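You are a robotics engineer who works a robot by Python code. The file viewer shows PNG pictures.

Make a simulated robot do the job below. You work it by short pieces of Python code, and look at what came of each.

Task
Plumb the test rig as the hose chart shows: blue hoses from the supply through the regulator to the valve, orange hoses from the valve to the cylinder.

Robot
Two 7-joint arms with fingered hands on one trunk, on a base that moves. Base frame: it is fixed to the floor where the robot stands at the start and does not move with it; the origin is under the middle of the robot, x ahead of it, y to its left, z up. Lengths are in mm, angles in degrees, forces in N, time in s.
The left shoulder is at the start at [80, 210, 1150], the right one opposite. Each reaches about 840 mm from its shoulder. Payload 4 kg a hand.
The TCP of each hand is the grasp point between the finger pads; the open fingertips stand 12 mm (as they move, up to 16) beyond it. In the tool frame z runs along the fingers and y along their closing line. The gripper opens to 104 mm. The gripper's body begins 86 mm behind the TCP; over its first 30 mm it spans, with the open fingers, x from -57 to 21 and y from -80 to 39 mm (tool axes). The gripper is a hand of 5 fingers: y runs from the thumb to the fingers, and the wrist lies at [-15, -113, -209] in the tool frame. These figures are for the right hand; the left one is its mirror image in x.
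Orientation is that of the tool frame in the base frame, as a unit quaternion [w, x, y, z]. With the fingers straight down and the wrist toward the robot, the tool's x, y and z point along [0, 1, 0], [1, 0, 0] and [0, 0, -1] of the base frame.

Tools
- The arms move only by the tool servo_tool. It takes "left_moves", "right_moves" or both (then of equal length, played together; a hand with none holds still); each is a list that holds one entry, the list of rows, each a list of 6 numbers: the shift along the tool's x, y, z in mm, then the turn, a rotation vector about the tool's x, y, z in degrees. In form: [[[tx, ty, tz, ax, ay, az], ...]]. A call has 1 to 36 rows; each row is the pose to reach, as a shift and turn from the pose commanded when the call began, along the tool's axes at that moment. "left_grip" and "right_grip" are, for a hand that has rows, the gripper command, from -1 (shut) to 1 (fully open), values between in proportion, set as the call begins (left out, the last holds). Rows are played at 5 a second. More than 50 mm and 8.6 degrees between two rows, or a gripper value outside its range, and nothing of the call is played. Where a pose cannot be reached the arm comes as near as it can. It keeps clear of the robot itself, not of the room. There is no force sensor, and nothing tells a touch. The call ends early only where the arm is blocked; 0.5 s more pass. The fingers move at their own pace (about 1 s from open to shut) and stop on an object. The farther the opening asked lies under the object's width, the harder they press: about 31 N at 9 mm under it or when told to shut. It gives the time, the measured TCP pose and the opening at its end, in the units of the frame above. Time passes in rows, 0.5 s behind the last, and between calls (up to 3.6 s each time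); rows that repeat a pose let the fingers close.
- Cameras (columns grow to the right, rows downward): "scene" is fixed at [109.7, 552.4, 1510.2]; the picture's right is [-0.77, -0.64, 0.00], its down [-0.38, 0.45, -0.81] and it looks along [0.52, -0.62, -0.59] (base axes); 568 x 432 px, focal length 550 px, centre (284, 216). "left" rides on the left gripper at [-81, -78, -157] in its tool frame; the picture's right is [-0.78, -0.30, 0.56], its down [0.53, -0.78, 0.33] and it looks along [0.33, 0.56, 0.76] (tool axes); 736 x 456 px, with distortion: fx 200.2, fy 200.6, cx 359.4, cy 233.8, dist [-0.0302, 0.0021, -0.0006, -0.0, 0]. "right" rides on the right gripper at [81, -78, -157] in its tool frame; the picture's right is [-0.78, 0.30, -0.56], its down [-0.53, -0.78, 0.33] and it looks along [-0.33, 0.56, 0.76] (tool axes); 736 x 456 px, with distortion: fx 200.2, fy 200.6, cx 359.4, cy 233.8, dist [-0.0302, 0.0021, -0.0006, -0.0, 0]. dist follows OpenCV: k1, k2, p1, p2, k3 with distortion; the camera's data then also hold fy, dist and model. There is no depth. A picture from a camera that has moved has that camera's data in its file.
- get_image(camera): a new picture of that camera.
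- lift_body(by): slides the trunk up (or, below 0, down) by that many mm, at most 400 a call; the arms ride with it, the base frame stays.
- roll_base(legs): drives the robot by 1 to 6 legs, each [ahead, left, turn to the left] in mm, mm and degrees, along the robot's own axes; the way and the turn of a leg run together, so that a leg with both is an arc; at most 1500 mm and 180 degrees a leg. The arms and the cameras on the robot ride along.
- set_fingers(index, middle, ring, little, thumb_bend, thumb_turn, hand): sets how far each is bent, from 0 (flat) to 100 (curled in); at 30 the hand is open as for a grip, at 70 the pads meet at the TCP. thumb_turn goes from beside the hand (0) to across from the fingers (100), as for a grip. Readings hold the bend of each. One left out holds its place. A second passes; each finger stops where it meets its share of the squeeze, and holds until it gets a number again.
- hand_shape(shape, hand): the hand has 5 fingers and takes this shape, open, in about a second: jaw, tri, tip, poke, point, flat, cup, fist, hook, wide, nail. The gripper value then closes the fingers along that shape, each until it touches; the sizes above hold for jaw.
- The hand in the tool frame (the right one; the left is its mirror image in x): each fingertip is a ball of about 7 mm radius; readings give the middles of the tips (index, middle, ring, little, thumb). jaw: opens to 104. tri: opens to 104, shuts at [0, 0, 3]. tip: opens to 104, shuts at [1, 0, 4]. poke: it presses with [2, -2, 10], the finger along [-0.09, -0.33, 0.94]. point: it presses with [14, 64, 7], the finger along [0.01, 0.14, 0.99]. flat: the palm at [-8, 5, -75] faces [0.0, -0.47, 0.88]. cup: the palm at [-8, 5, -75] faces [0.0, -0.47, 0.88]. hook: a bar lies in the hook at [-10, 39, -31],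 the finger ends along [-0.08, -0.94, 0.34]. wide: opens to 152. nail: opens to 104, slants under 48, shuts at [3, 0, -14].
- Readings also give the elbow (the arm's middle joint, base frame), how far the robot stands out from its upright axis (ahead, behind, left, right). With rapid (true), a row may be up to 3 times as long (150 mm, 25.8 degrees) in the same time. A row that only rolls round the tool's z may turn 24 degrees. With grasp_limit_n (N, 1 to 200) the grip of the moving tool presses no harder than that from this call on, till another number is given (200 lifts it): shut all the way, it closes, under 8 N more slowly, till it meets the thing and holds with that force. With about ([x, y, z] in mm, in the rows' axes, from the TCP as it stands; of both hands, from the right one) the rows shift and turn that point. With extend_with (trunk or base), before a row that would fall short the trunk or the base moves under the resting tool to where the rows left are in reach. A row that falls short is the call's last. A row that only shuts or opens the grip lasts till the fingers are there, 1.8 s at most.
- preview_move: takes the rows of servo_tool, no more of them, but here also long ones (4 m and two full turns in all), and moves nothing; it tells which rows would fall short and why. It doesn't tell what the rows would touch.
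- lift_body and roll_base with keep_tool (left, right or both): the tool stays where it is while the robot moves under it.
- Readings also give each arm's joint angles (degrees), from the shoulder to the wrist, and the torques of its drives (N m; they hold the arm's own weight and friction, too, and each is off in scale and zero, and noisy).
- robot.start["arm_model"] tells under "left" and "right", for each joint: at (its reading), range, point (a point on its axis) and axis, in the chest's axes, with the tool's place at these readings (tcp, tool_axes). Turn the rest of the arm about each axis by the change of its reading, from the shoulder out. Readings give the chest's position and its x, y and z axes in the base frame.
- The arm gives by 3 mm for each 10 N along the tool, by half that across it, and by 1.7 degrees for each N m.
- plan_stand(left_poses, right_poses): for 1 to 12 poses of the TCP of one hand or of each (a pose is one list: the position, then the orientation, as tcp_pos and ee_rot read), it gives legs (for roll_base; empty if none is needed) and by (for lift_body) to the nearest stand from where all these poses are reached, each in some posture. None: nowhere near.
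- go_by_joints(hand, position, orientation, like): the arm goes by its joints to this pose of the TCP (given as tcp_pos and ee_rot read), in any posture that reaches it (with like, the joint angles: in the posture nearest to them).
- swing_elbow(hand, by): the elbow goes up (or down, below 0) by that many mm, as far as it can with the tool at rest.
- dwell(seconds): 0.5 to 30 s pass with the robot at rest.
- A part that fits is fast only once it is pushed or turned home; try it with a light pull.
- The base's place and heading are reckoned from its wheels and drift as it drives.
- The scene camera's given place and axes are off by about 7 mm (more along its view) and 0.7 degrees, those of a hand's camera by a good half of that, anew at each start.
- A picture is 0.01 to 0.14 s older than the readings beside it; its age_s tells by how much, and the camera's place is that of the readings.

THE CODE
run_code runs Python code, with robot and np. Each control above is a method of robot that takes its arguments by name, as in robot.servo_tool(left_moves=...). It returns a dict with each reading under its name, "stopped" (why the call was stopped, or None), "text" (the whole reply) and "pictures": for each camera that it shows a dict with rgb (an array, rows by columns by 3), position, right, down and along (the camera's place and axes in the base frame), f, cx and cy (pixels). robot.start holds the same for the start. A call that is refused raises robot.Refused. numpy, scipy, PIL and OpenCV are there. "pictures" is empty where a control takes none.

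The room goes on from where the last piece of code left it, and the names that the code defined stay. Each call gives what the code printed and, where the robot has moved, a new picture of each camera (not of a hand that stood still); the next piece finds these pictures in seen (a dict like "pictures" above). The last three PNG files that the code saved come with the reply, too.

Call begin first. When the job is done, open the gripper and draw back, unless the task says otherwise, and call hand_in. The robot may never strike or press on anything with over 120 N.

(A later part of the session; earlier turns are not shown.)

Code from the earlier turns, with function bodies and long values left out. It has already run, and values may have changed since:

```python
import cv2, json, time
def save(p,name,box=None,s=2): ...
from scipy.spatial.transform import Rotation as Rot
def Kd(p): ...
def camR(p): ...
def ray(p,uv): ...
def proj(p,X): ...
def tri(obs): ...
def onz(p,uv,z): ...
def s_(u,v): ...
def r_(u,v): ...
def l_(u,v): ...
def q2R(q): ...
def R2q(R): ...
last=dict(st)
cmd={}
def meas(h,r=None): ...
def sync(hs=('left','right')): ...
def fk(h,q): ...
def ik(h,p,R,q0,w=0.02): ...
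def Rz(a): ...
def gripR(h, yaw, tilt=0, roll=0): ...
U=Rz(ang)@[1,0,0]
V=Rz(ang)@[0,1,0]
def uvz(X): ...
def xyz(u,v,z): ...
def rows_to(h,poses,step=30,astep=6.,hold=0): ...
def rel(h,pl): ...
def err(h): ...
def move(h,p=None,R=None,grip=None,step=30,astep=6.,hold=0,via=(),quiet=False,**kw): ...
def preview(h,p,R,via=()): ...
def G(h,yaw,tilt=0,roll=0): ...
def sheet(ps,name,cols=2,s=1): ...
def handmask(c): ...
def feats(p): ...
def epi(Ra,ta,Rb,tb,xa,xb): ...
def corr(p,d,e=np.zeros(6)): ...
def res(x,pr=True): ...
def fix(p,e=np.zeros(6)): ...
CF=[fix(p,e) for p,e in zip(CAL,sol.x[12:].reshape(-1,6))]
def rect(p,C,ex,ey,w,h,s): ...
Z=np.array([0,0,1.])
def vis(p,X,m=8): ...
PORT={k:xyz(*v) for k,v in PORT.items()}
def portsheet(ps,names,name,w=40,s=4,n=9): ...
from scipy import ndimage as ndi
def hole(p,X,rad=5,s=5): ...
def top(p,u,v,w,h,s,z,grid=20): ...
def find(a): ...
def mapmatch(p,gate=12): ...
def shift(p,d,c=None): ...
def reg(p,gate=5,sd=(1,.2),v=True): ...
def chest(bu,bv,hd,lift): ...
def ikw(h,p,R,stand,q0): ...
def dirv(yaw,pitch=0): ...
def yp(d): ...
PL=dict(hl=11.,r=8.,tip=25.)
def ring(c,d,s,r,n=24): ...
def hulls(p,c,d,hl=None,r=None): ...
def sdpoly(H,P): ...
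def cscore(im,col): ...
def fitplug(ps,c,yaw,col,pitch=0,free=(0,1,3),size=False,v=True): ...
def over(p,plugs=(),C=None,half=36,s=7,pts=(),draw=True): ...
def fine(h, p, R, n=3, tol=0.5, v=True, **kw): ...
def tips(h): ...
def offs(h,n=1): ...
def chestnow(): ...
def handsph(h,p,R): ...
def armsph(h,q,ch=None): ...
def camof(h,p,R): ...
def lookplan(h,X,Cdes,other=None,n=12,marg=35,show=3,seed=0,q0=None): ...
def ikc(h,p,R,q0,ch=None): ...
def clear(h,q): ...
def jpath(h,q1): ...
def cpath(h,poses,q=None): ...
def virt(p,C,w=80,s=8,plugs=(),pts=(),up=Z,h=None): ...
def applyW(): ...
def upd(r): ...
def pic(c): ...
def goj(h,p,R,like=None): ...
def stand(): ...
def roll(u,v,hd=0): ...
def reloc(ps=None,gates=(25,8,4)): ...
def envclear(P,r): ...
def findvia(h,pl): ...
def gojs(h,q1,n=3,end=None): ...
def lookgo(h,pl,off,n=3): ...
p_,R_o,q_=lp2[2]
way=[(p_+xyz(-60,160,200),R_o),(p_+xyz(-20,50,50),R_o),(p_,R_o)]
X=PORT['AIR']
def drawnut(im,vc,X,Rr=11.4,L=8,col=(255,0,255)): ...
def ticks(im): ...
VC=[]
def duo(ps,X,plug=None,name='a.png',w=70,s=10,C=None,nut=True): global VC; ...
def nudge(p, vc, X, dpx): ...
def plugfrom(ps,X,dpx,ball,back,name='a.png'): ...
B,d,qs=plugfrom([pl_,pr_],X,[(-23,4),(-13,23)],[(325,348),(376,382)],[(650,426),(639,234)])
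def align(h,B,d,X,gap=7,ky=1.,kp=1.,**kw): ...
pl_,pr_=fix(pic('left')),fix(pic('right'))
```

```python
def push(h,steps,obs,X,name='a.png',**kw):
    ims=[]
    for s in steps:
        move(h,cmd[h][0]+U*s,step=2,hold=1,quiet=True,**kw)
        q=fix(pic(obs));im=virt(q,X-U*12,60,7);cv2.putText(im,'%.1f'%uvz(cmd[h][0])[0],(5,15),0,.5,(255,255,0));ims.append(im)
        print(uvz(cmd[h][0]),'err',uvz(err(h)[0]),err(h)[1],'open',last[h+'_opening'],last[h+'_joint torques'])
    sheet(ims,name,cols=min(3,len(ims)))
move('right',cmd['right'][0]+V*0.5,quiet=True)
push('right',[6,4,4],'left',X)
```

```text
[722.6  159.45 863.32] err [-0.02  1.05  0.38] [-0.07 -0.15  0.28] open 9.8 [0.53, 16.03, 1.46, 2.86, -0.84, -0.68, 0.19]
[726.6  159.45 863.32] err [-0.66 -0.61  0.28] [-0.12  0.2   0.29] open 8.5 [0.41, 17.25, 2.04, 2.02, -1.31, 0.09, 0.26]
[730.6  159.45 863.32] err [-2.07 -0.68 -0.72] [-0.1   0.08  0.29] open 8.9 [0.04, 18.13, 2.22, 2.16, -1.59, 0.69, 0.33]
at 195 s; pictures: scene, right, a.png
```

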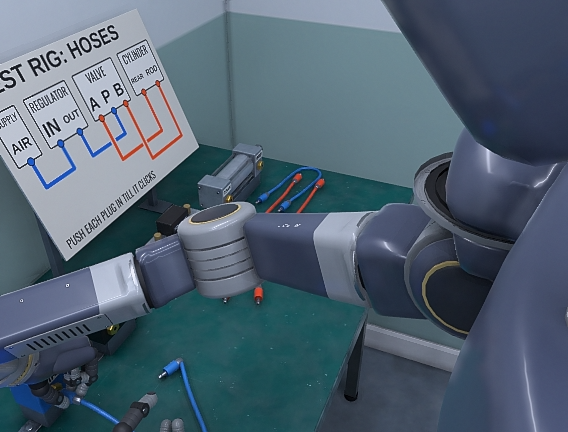

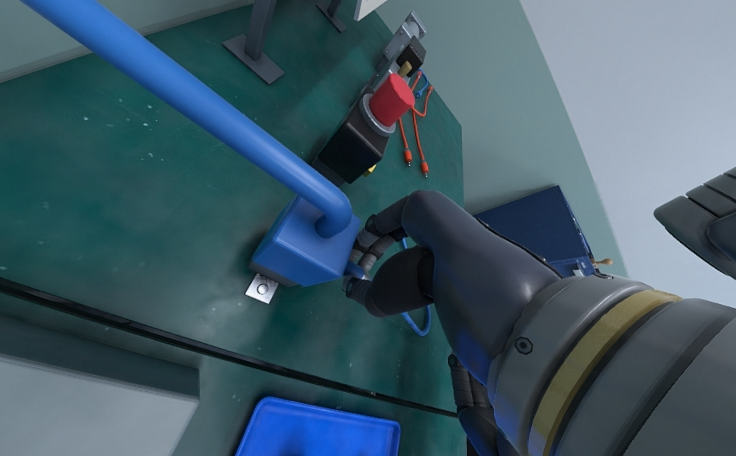

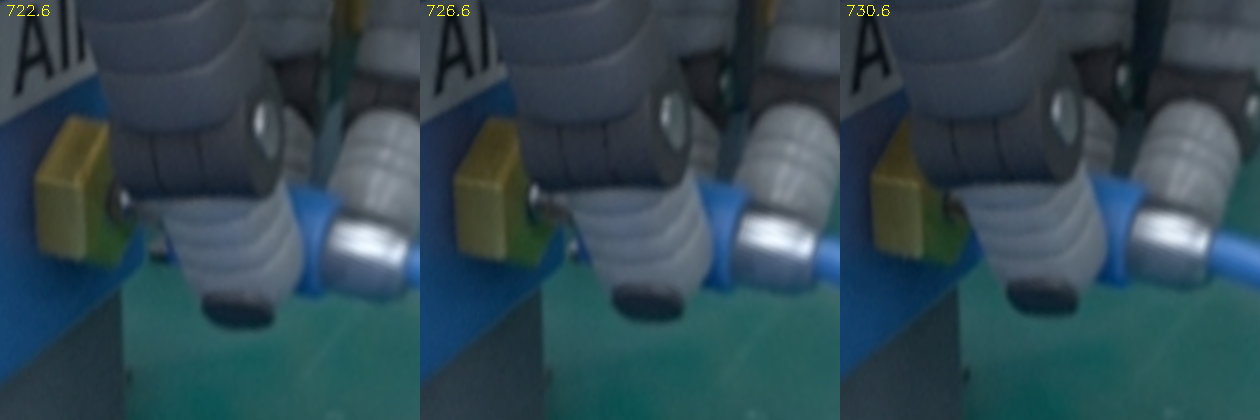

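```python
push('right',[3,3,2],'left',X)
```

```text
[733.6  159.45 863.32] err [-3.74  0.58  0.78] [-0.13  0.31  0.29] open 8.9 [0.0, 19.52, 2.11, 2.26, -2.05, 1.58, 0.4]
[736.6  159.45 863.32] err [-5.69  0.26  0.28] [-0.39  0.51  0.18] open 8.9 [-0.7, 20.31, 2.46, 1.7, -2.36, 2.88, 0.52]
[738.6  159.45 863.32] err [-6.49  0.41  0.68] [-0.38  0.39  0.05] open 8.9 [0.4, 20.02, 2.16, 1.33, -2.49, 2.96, 0.55]
at 198 s; pictures: scene, right, a.png
```

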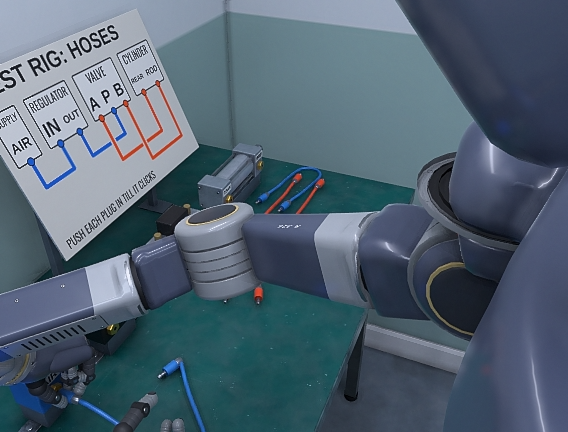

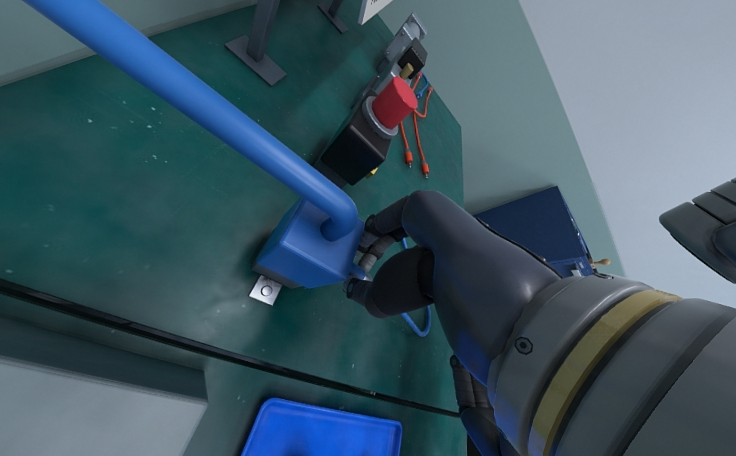

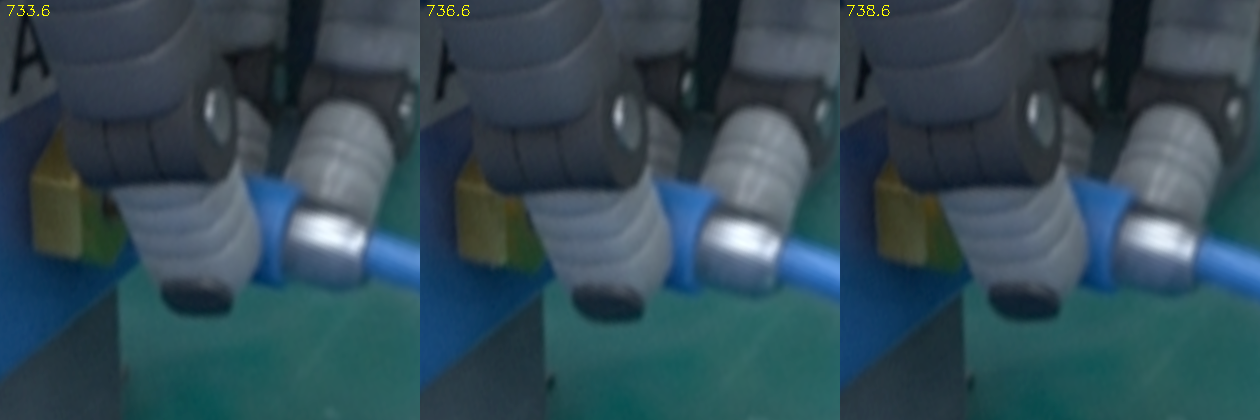

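```python
move('right',cmd['right'][0]-U*6,step=3,hold=1)
move('right',grip=-0.5,hold=4)
move('right',cmd['right'][0]-U*22+Z*2,step=6,hold=2)
pl_,pr_=fix(pic('left')),fix(pic('right'))
duo([pl_],X);ql=nudge(pl_,VC[0],X,(-23,4))
duo([ql,pr_],X,(X-U*11.3,0,0))
```

```text
right at [730.68 160.31 864.2 ] err [-1.92  0.86  0.88] [-0.12  0.2   0.29] open 8.8 q [10, 68, -82, 50, 43, -109, 130]
right at [734.77 159.68 862.4 ] err [ 2.17  0.22 -0.92] [ 0.04 -0.13  0.27] open 25.7 q [10, 68, -82, 50, 42, -109, 130]
right at [711.89 159.08 866.9 ] err [ 1.29 -0.37  1.58] [ 0.04 -0.13  0.27] open 25.7 q [13, 67, -84, 58, 43, -112, 134]
at 202 s; pictures: scene, right, a.png
```

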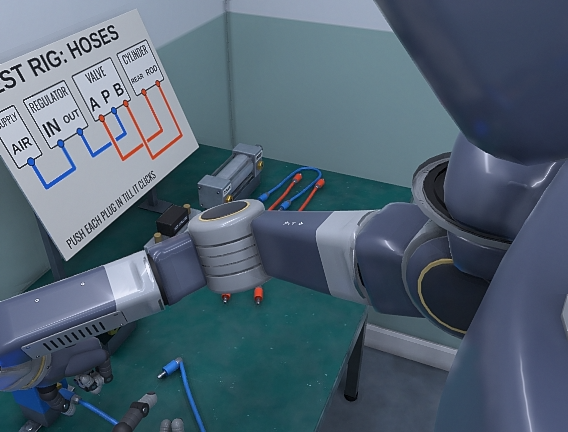

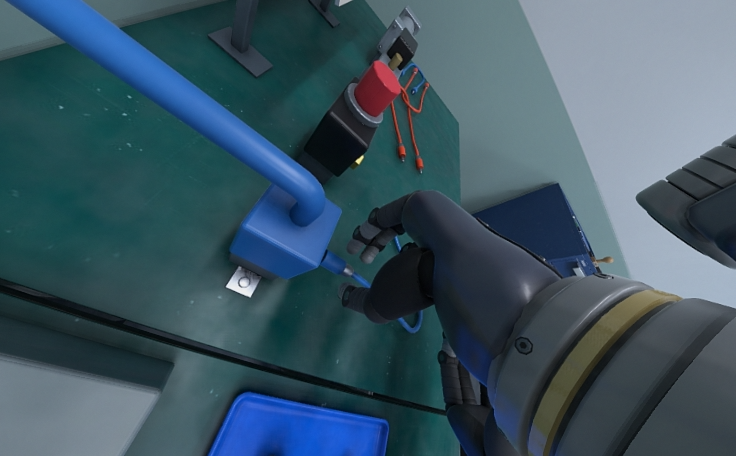

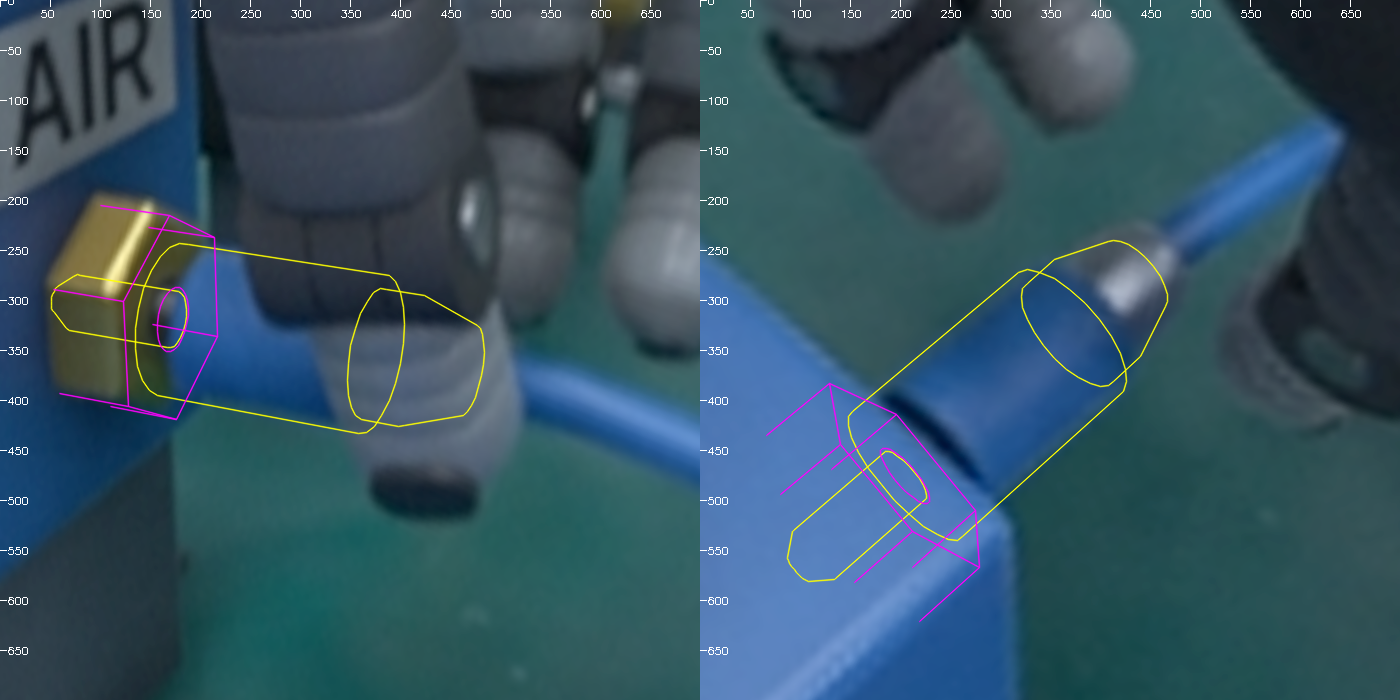

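```python
move('right',xyz(720,159.5,861.5),step=4,hold=1)
move('right',grip=-1,hold=6,grasp_limit_n=22)
print(last['right_fingertips'],last['right_joint torques'])
push('right',[3,3,3,3,2],'left',X)
```

```text
right at [720.92 159.55 860.3 ] err [ 0.92  0.05 -1.2 ] [ 0.02 -0.02  0.29] open 25.7 q [12, 67, -84, 54, 43, -110, 132]
right at [719.28 158.27 860.5 ] err [-0.72 -1.23 -1.  ] [-0.21  0.07  0.41] open 1.7 q [12, 67, -84, 54, 43, -110, 132]
[[6.0, 7.5, 4.8], [-8.4, 5.2, 4.9], [-24.8, -5.3, -65.6], [-37.2, -6.1, -70.9], [-1.1, -13.5, 3.2]] [1.18, 17.45, 1.9, 3.16, -1.64, 0.21, 0.4]
[723.  159.5 861.5] err [-3.6  -1.16 -0.8 ] [-0.13  0.31  0.4 ] open 1.4 [0.33, 19.79, 2.51, 1.58, -2.18, 0.97, 0.43]
[726.  159.5 861.5] err [-4.15 -0.34 -0.1 ] [-0.26  0.41  0.29] open 1.3 [0.72, 21.18, 2.66, 1.9, -2.57, 1.76, 0.57]
[729.  159.5 861.5] err [-3.34  0.47 -1.3 ] [-0.15  0.42  0.29] open 1.3 [0.66, 21.06, 2.17, 2.89, -2.18, 1.48, 0.51]
[732.  159.5 861.5] err [-5.83  0.42 -1.3 ] [-0.27  0.4   0.05] open 1.1 [-1.05, 22.99, 2.88, 2.66, -2.66, 2.39, 0.52]
[734.  159.5 861.5] err [-6.86 -0.51 -2.5 ] [-0.28  0.52  0.18] open 1.0 [-0.25, 23.57, 2.83, 2.48, -3.05, 2.97, 0.56]
at 209 s; pictures: scene, right, a.png
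```

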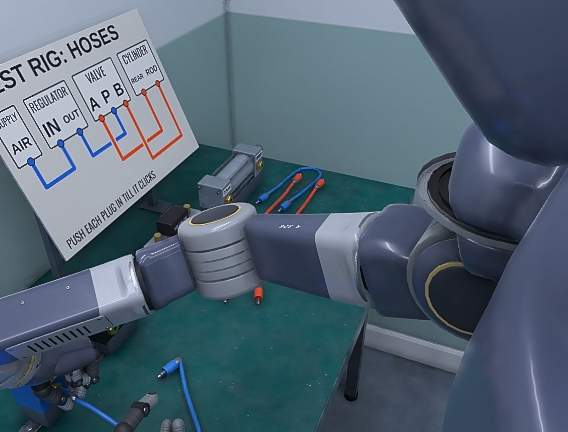

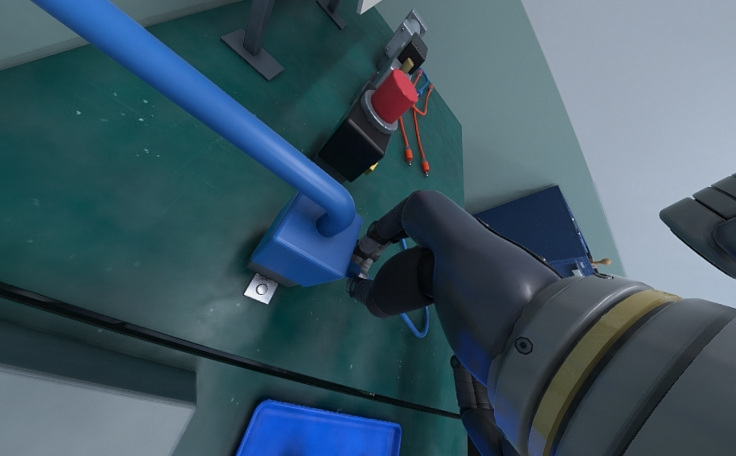

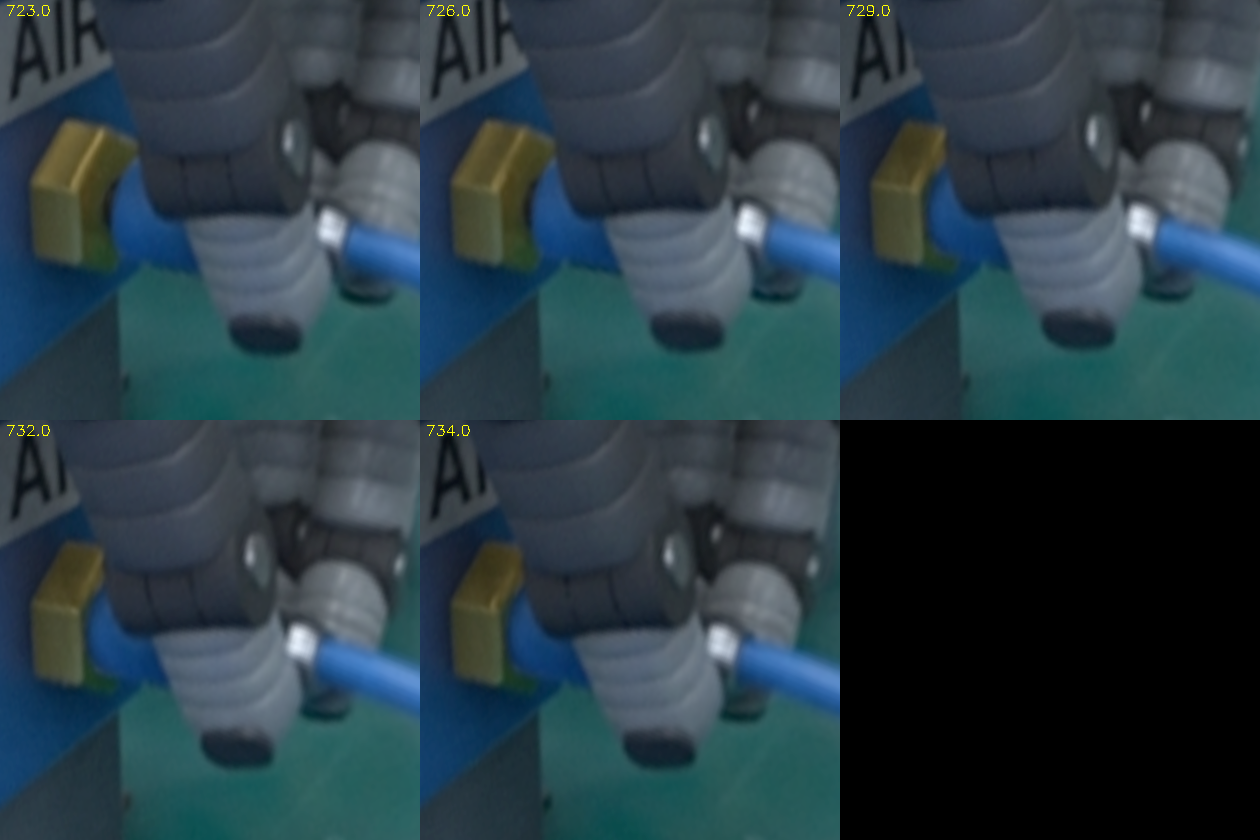

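```python
push('right',[-9,-3,-2],'left',X)
move('right',cmd['right'][0]+U*4,step=3)
move('right',grip=-0.5,hold=4)
move('right',cmd['right'][0]-U*15+Z*30,step=8,hold=1,via=[(cmd['right'][0]+Z*15,cmd['right'][1])])
ql=nudge(fix(pic('left')),VC[0],X,(-26,0));duo([ql],X,(X-U*11.3,0,0),'b.png')
```

```text
[725.  159.5 861.5] err [ 1.03 -0.37 -2.2 ] [ 0.03 -0.01  0.51] open 1.2 [-1.17, 16.06, 2.18, 3.49, -0.59, -1.32, 0.2]
[722.  159.5 861.5] err [ 2.78 -1.04 -0.4 ] [ 0.19 -0.34  0.51] open 1.1 [-0.51, 13.87, 1.91, 3.88, -0.02, -2.55, 0.12]
[720.  159.5 861.5] err [ 4.8  -0.62  0.1 ] [ 0.18 -0.34  0.4 ] open 1.0 [-0.38, 13.49, 1.76, 3.75, 0.18, -2.9, 0.07]
right at [724.12 159.4  861.4 ] err [ 0.12 -0.1  -0.1 ] [-0.09 -0.03  0.27] open 0.9 q [11, 67, -83, 53, 42, -110, 132]
right at [723.92 159.77 861.9 ] err [-0.08  0.27  0.4 ] [-0.09 -0.03  0.27] open 27.3 q [11, 67, -83, 53, 42, -110, 132]
right at [709.06 158.38 892.1 ] err [ 0.06 -1.12  0.6 ] [-0.07 -0.15  0.28] open 27.3 q [14, 69, -83, 61, 44, -116, 134]
at 216 s; pictures: scene, right, a.png, b.png
```

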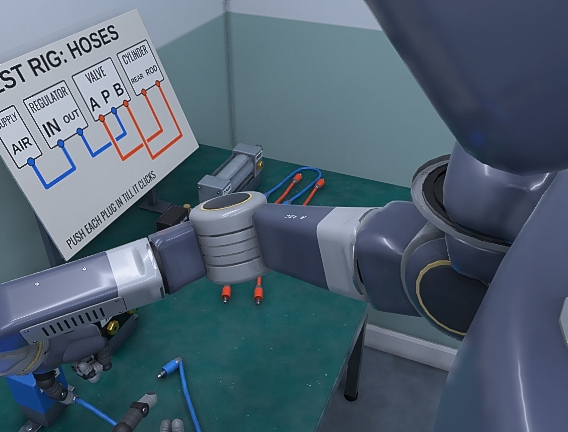

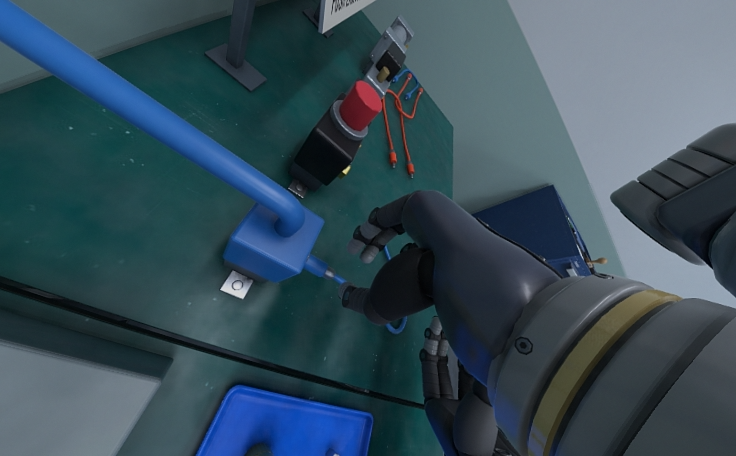

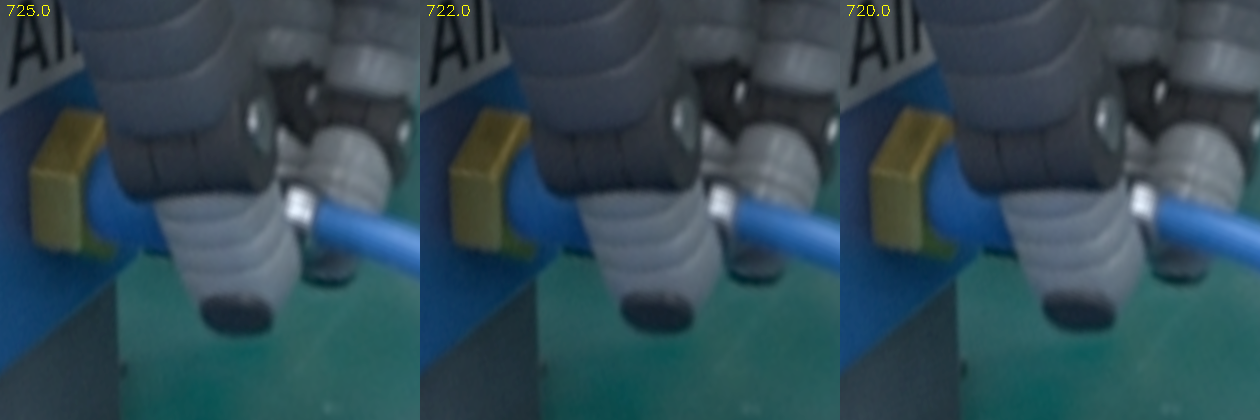

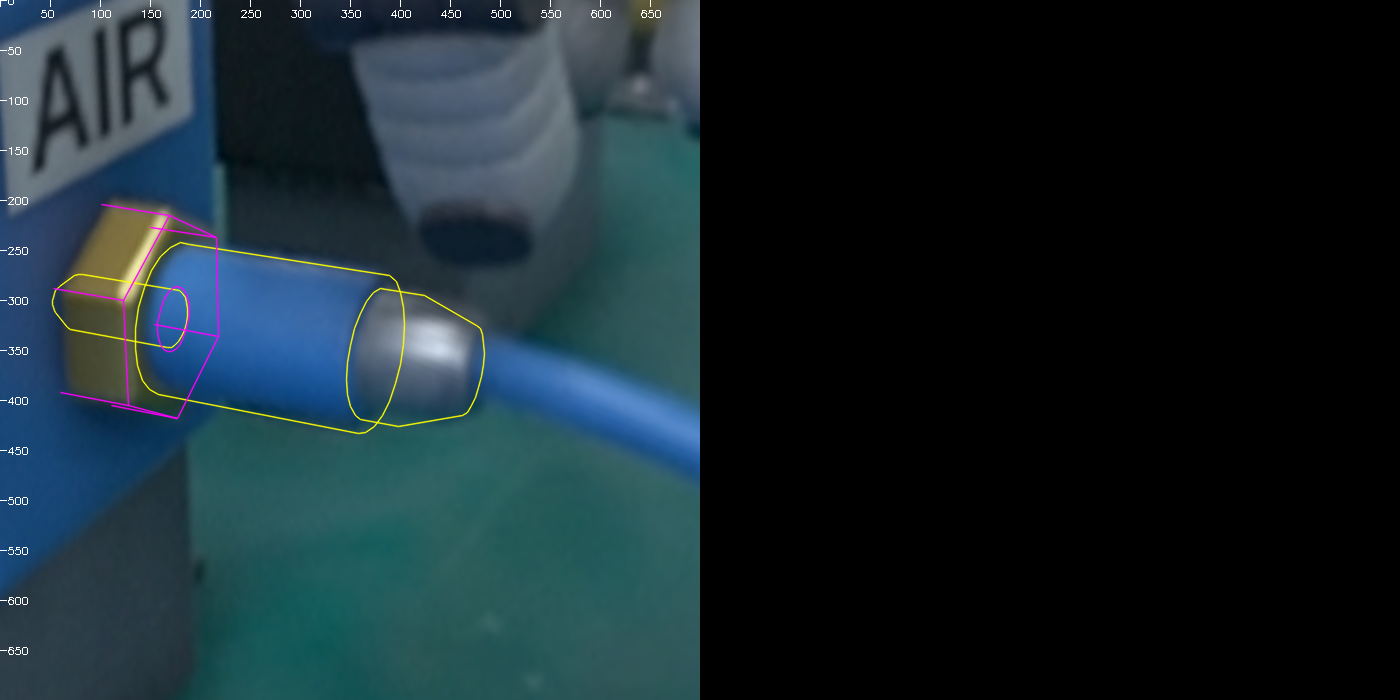

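```python
PL['r']=7.6;PL['hl']=11.1
for w in way[1::-1]:
    assert move('left',*w,step=35)
assert move('right',xyz(660,130,900),G('right',20),grip=-0.35,step=25)
assert move('right',xyz(630,20,890),G('right',55),step=25,hold=2)
p=reg(fix(pic('right')),gate=8,sd=(2,.3));save(top(p,610,50,300,300,3,810),'a.png',s=1)
```

```text
left at [550.34 215.17 960.1 ] err [-0.02 -0.06 -0.02] [0.04 0.02 0.12] open 35.9 q [28, 78, -115, 97, -43, 24, -46]
left at [ 508.82  324.73 1112.5 ] err [-1.54 -0.5   2.38] [-0.18  0.13 -0.01] open 35.9 q [57, 98, -99, 120, -32, 40, -41]
right at [657.9  128.82 901.6 ] err [-2.1  -1.18  1.6 ] [ 0.15 -0.43 -0.02] open 33.3 q [33, 75, -101, 93, 47, -106, 132]
right at [629.76  19.35 890.6 ] err [-0.24 -0.65  0.6 ] [ 0.16 -0.02 -0.17] open 33.3 q [66, 85, -117, 111, 35, -69, 101]
reg right 91 inl 59 [-1.77 -1.9   0.3 ] [0.13 0.2  0.02]
at 222 s; pictures: scene, right, left, a.png
```

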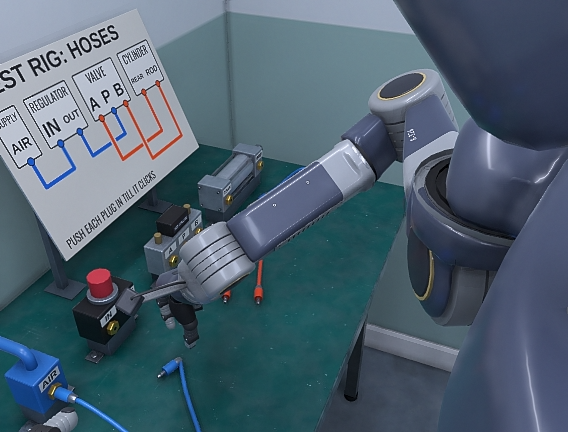

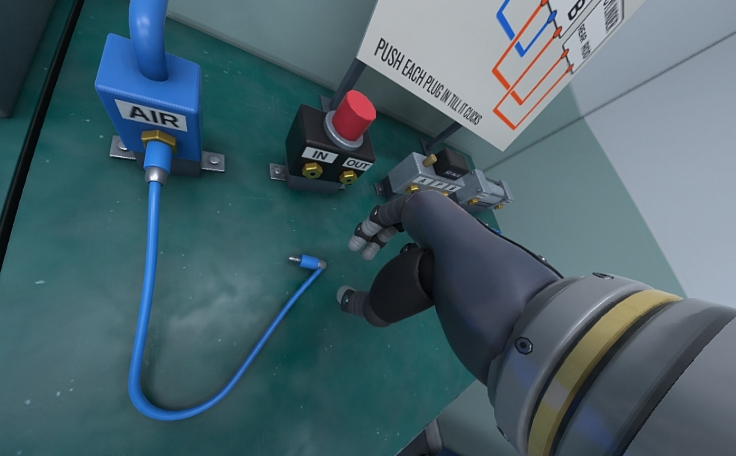

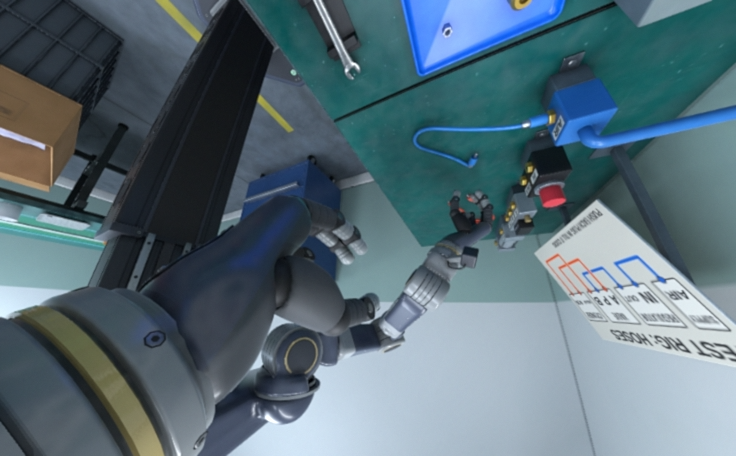

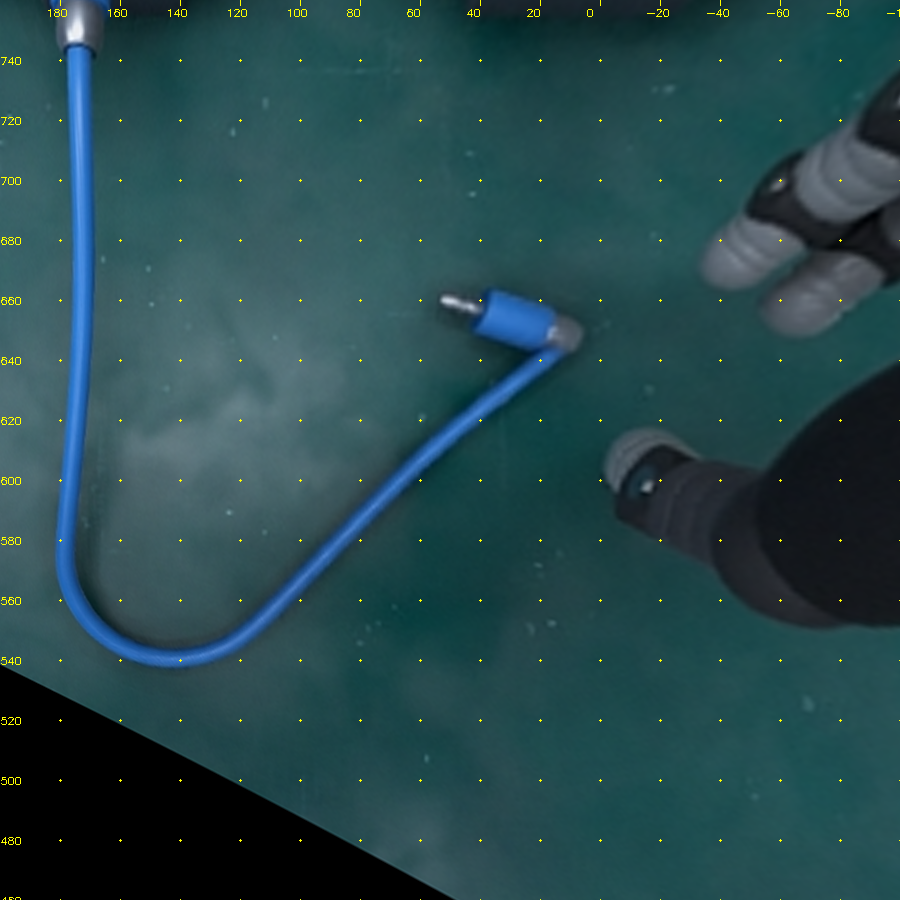

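```python
ZP=809.5
def zoff(h):return err(h)[0]
c,yw,_=fitplug([p],xyz(654,27,810),76,'b')
J=c-dirv(yw)*19
def strad(yaw,z):
    T=J+dirv(yaw)*36;T[2]=z;return T,G('right',yaw)
assert move('right',*strad(yw,840),step=15,hold=1)
assert move('right',*strad(yw,814),step=6,hold=1)
assert move('right',*strad(5,814),via=[strad(a,814) for a in np.arange(yw-8,8,-8)],step=6,hold=1)
assert move('right',strad(15,870)[0]-U*20,G('right',20),via=[strad(12,814),strad(12,840)],step=15,hold=2)
p=reg(fix(pic('right')),gate=8,sd=(2,.3));save(top(p,660,20,160,160,5,810),'a.png',s=1)
```

```text
plug [652.87  29.61 810.    70.11   0.    11.1    7.6 ] rms 0.271
right at [659.7   45.93 838.7 ] err [ 1.05  0.33 -1.3 ] [-0.   -0.    0.03] open 33.3 q [61, 80, -122, 102, 28, -54, 93]
right at [658.57  45.65 813.6 ] err [-0.09  0.05 -0.4 ] [0.   0.   0.03] open 33.3 q [61, 77, -124, 98, 25, -53, 94]
right at [681.6   15.75 814.3 ] err [-0.67  0.87  0.3 ] [0.22 0.04 0.05] open 33.9 q [42, 65, -103, 75, 39, -95, 128]
right at [662.5   18.28 867.5 ] err [ 1.31 -2.78 -2.5 ] [ 0.11  0.04 -0.02] open 33.9 q [51, 72, -104, 92, 38, -95, 120]
reg right 16 inl 5 [-1.09 -1.74  0.25] [-0.02  0.15 -0.2 ]
at 231 s; pictures: scene, right, a.png
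```

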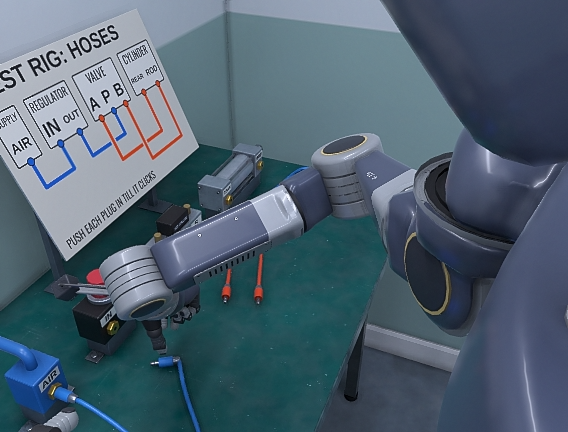

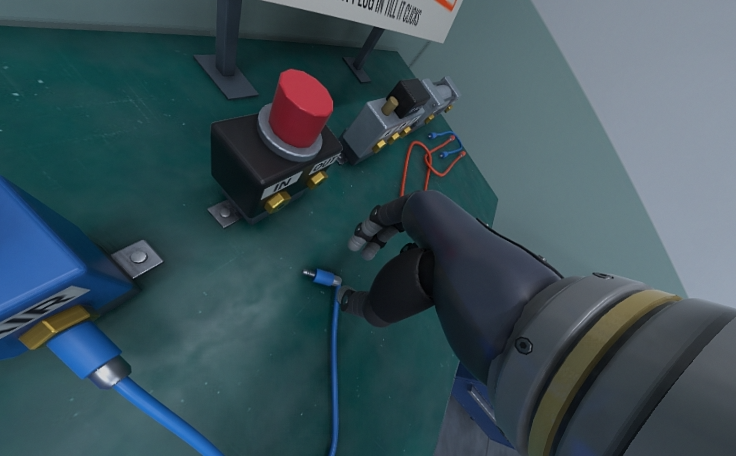

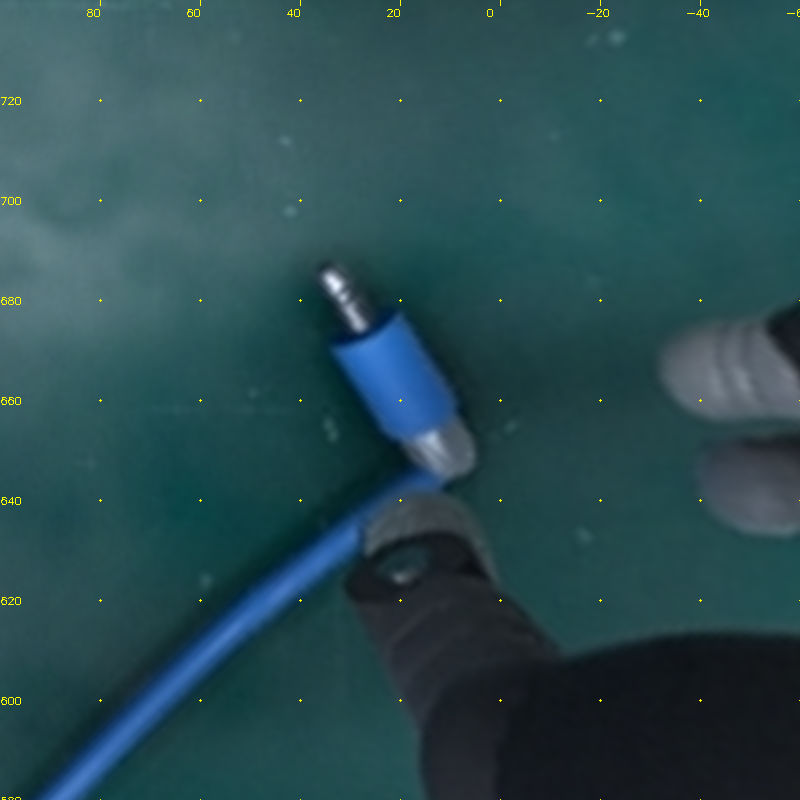

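```python
def grab(h,c,yw,back=3.,zc=810.5,op=-0.42,F=8,lift=15,hover=22):
    T=c-back*dirv(yw);T[2]=zc;R=G(h,yw)
    assert move(h,T+Z*hover,R,grip=op,step=15,hold=2,grasp_limit_n=F)
    q=fix(pic(h));col=grab.col
    c2,y2,_=fitplug([q],np.r_[c[:2],810.],yw,col)
    if np.linalg.norm((c2-c)[:2])<6 and abs(y2-yw)<12:
        T[:2]+=0.7*(c2-c)[:2];yw=(yw+y2)/2;R=G(h,yw)
    else:print('fit differs, kept')
    assert move(h,T+Z*8,R,step=8,quiet=True)
    assert move(h,T,R,step=3,hold=2)
    q0=fix(pic(h))
    move(h,grip=-1,hold=7,grasp_limit_n=6)
    move(h,cmd[h][0]+Z*lift,grip=-1,step=4,hold=1,grasp_limit_n=F)
    q1=fix(pic(h));print(last[h+'_fingertips'])
    sheet([over(q,[(c2,y2,0)],half=35,s=6,C=meas(h)[0]),over(q0,C=T,half=35,s=6),over(q1,C=meas(h)[0],half=35,s=6)],'a.png',cols=3)
grab.col='b'
c,yw,_=fitplug([fix(p['raw'])],xyz(664,21,810),31,'b')
grab('right',c,yw)
```

```text
plug [667.22  23.42 810.    30.37   0.    11.1    7.6 ] rms 0.164
right at [665.86  22.06 831.6 ] err [ 1.22  0.16 -0.9 ] [0.21 0.09 0.17] open 29.1 q [53, 70, -111, 92, 33, -84, 115]
plug [667.99  23.94 810.    29.73   0.    11.1    7.6 ] rms 0.158
right at [665.92  23.3  811.6 ] err [0.75 1.03 1.1 ] [0.42 0.18 0.29] open 29.7 q [52, 68, -113, 89, 31, -82, 116]
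right at [665.    25.05 812.5 ] err [-0.17  2.78  2.  ] [ 0.41 -0.07  0.24] open 6.9 q [52, 68, -113, 89, 31, -82, 116]
right at [665.12  22.39 825.1 ] err [-0.05  0.12 -0.4 ] [ 0.2  -0.16 -0.12] open 5.0 q [52, 69, -112, 91, 32, -84, 116]
[[9.0, 9.4, 3.7], [-7.6, 9.7, 5.9], [-25.3, -5.5, -64.5], [-38.0, -6.6, -69.5], [-0.3, -16.4, 3.3]]
at 237 s; pictures: scene, right, a.png
```

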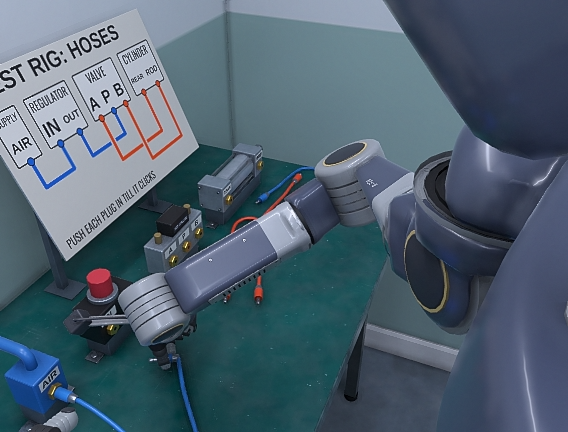

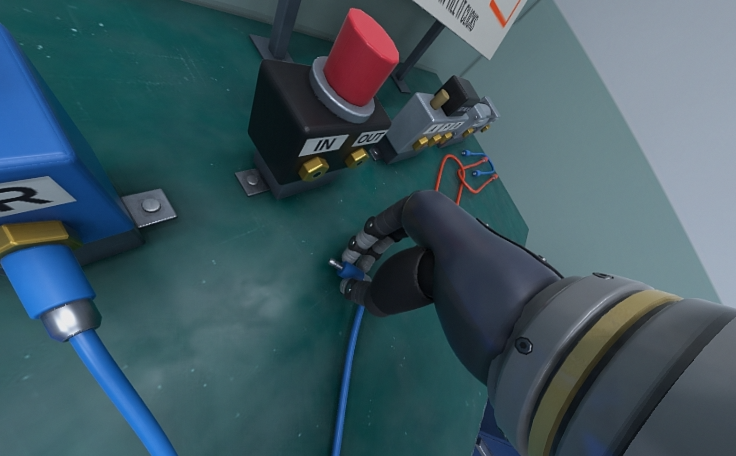

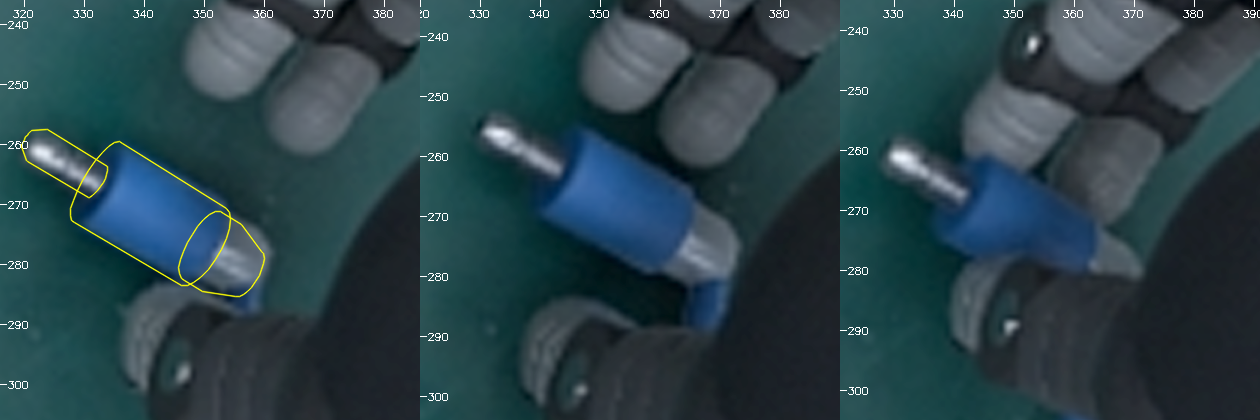

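```python
X=PORT['IN']
assert move('right',X+xyz(-45,-2,2),G('right',-2),via=[(xyz(675,25,866),G('right',20))],step=12,hold=1)
OBSL=(p_-PORT['AIR'],R_o)
po=X+OBSL[0]+xyz(15,0,0)
way=[(po+xyz(-60,160,200),R_o),(po+xyz(-20,50,50),R_o),(po,R_o)]
print(cpath('left',rows_to('left',way,40,10)));preview('left',po,R_o,via=way[:-1])
```

```text
right at [703.43  30.59 865.3 ] err [ 2.59  0.32 -0.05] [0.1  0.13 0.3 ] open 5.1 q [37, 70, -95, 72, 44, -103, 130]
(array([44.59, 35.75]), np.float64(0.0), [-10, 69, -105, 59, -37, 25, -48])
every row is in reach
left fingertips at the last pose, as now bent (base frame): [[544.0, 208.0, 885.0], [529.0, 202.0, 892.0], [502.0, 256.0, 926.0], [491.0, 258.0, 931.0], [554.0, 216.0, 935.0]]
at 240 s; pictures: scene, right
```

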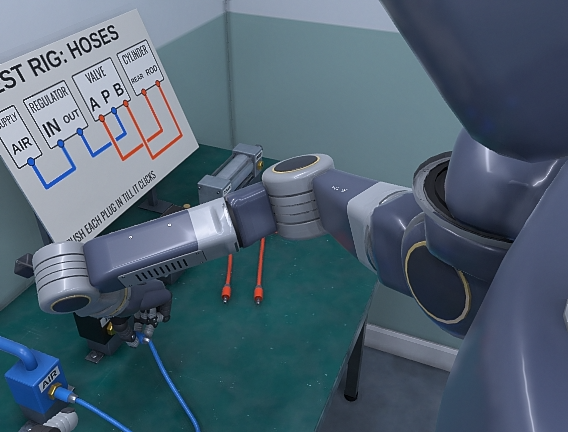

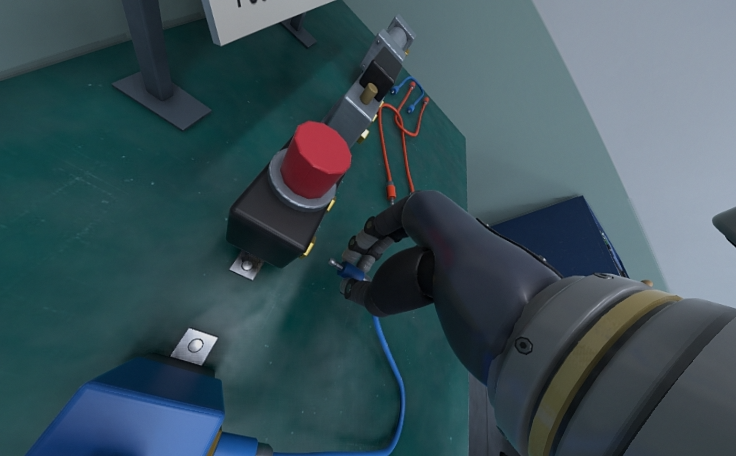

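```python
for w in way:
    assert move('left',*w,step=30,hold=1,quiet=True);cl=clear('left',last['left_joint angles']);print(cl);assert min(cl)>15
upd(robot.dwell(seconds=.5))
pl_,pr_=fix(pic('left')),fix(pic('right'))
duo([pl_,pr_],X)
def gold_top(ps,col):
    pass
ob=[]
for q in CF:
    K0=xyz(777,7,945)
    if vis(q,K0,25):
        f=q['rgb'].astype(int);m=(f[...,0]>120)&(f[...,0]>2*f[...,1])&(f[...,2]>f[...,1]);lab,n=ndi.label(m)
        if n:
            k=np.argmax(np.bincount(lab.ravel())[1:])+1;cy,cx=ndi.center_of_mass(lab==k)
            if np.linalg.norm(proj(q,K0)-[cx,cy])<30:ob.append((q,np.array([cx,cy])))
print('knob',uvz(tri(ob)[0]),len(ob))
```

```text
(np.float64(166.2189456599249), np.float64(78.57628054027029))
(np.float64(90.48884027585149), np.float64(48.32566899647165))
(np.float64(47.22356949760979), np.float64(34.822961912112206))
knob [776.37   9.8  936.34] 9
at 246 s; pictures: scene, left, a.png
```

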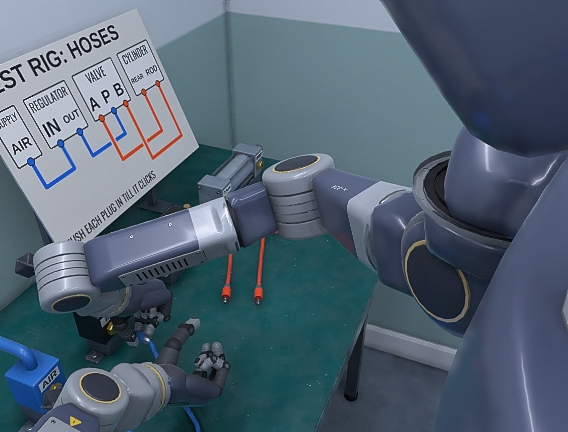

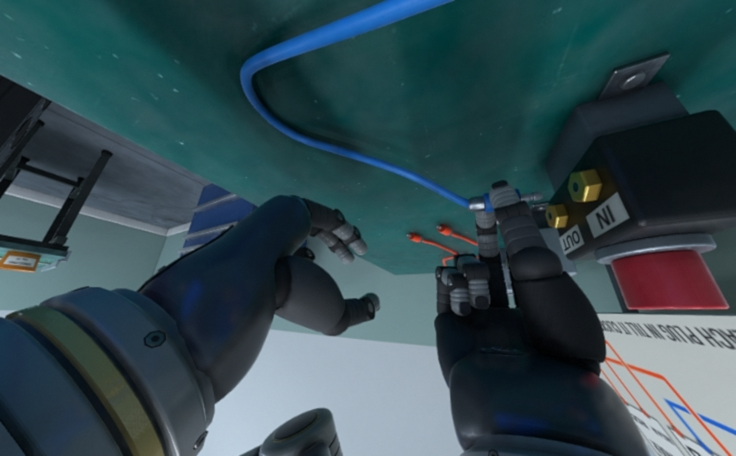

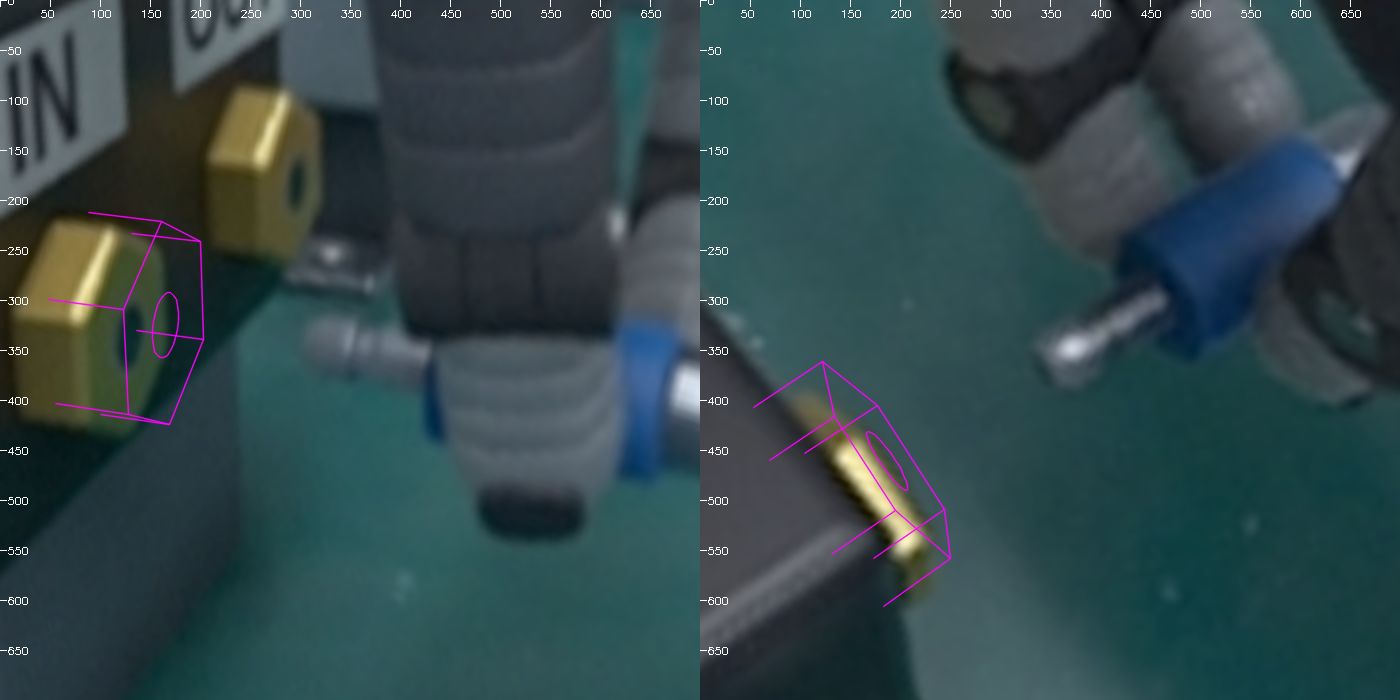

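```python
B,d,qs=plugfrom([pl_,pr_],X,[(-38,14),(-15,29)],[(335,342),(372,353)],[(645,403),(640,172)],name='b.png')
align('right',B,d,X,gap=7,kp=.4,grip=-1,grasp_limit_n=14)
pl2,pr2=fix(pic('left')),fix(pic('right'))
pl2['position']=pl2['position']+qs[0]['position']-pl_['position'];pr2['position']=pr2['position']+qs[1]['position']-pr_['position']
duo([pl2,pr2],X,(X-U*(7+22.3),0,0))
```

```text
ball-port [-23.29   1.71   3.61] resid [ 0.79 -0.48 -0.27  0.89] yaw 1.7 pitch 4.6
right at [717.28  29.05 862.8 ] err [ 0.3  -0.1   0.42] [ 0.04 -0.42  0.23] open 5.1 q [33, 70, -93, 65, 45, -103, 128]
at 248 s; pictures: scene, right, b.png, a.png
```

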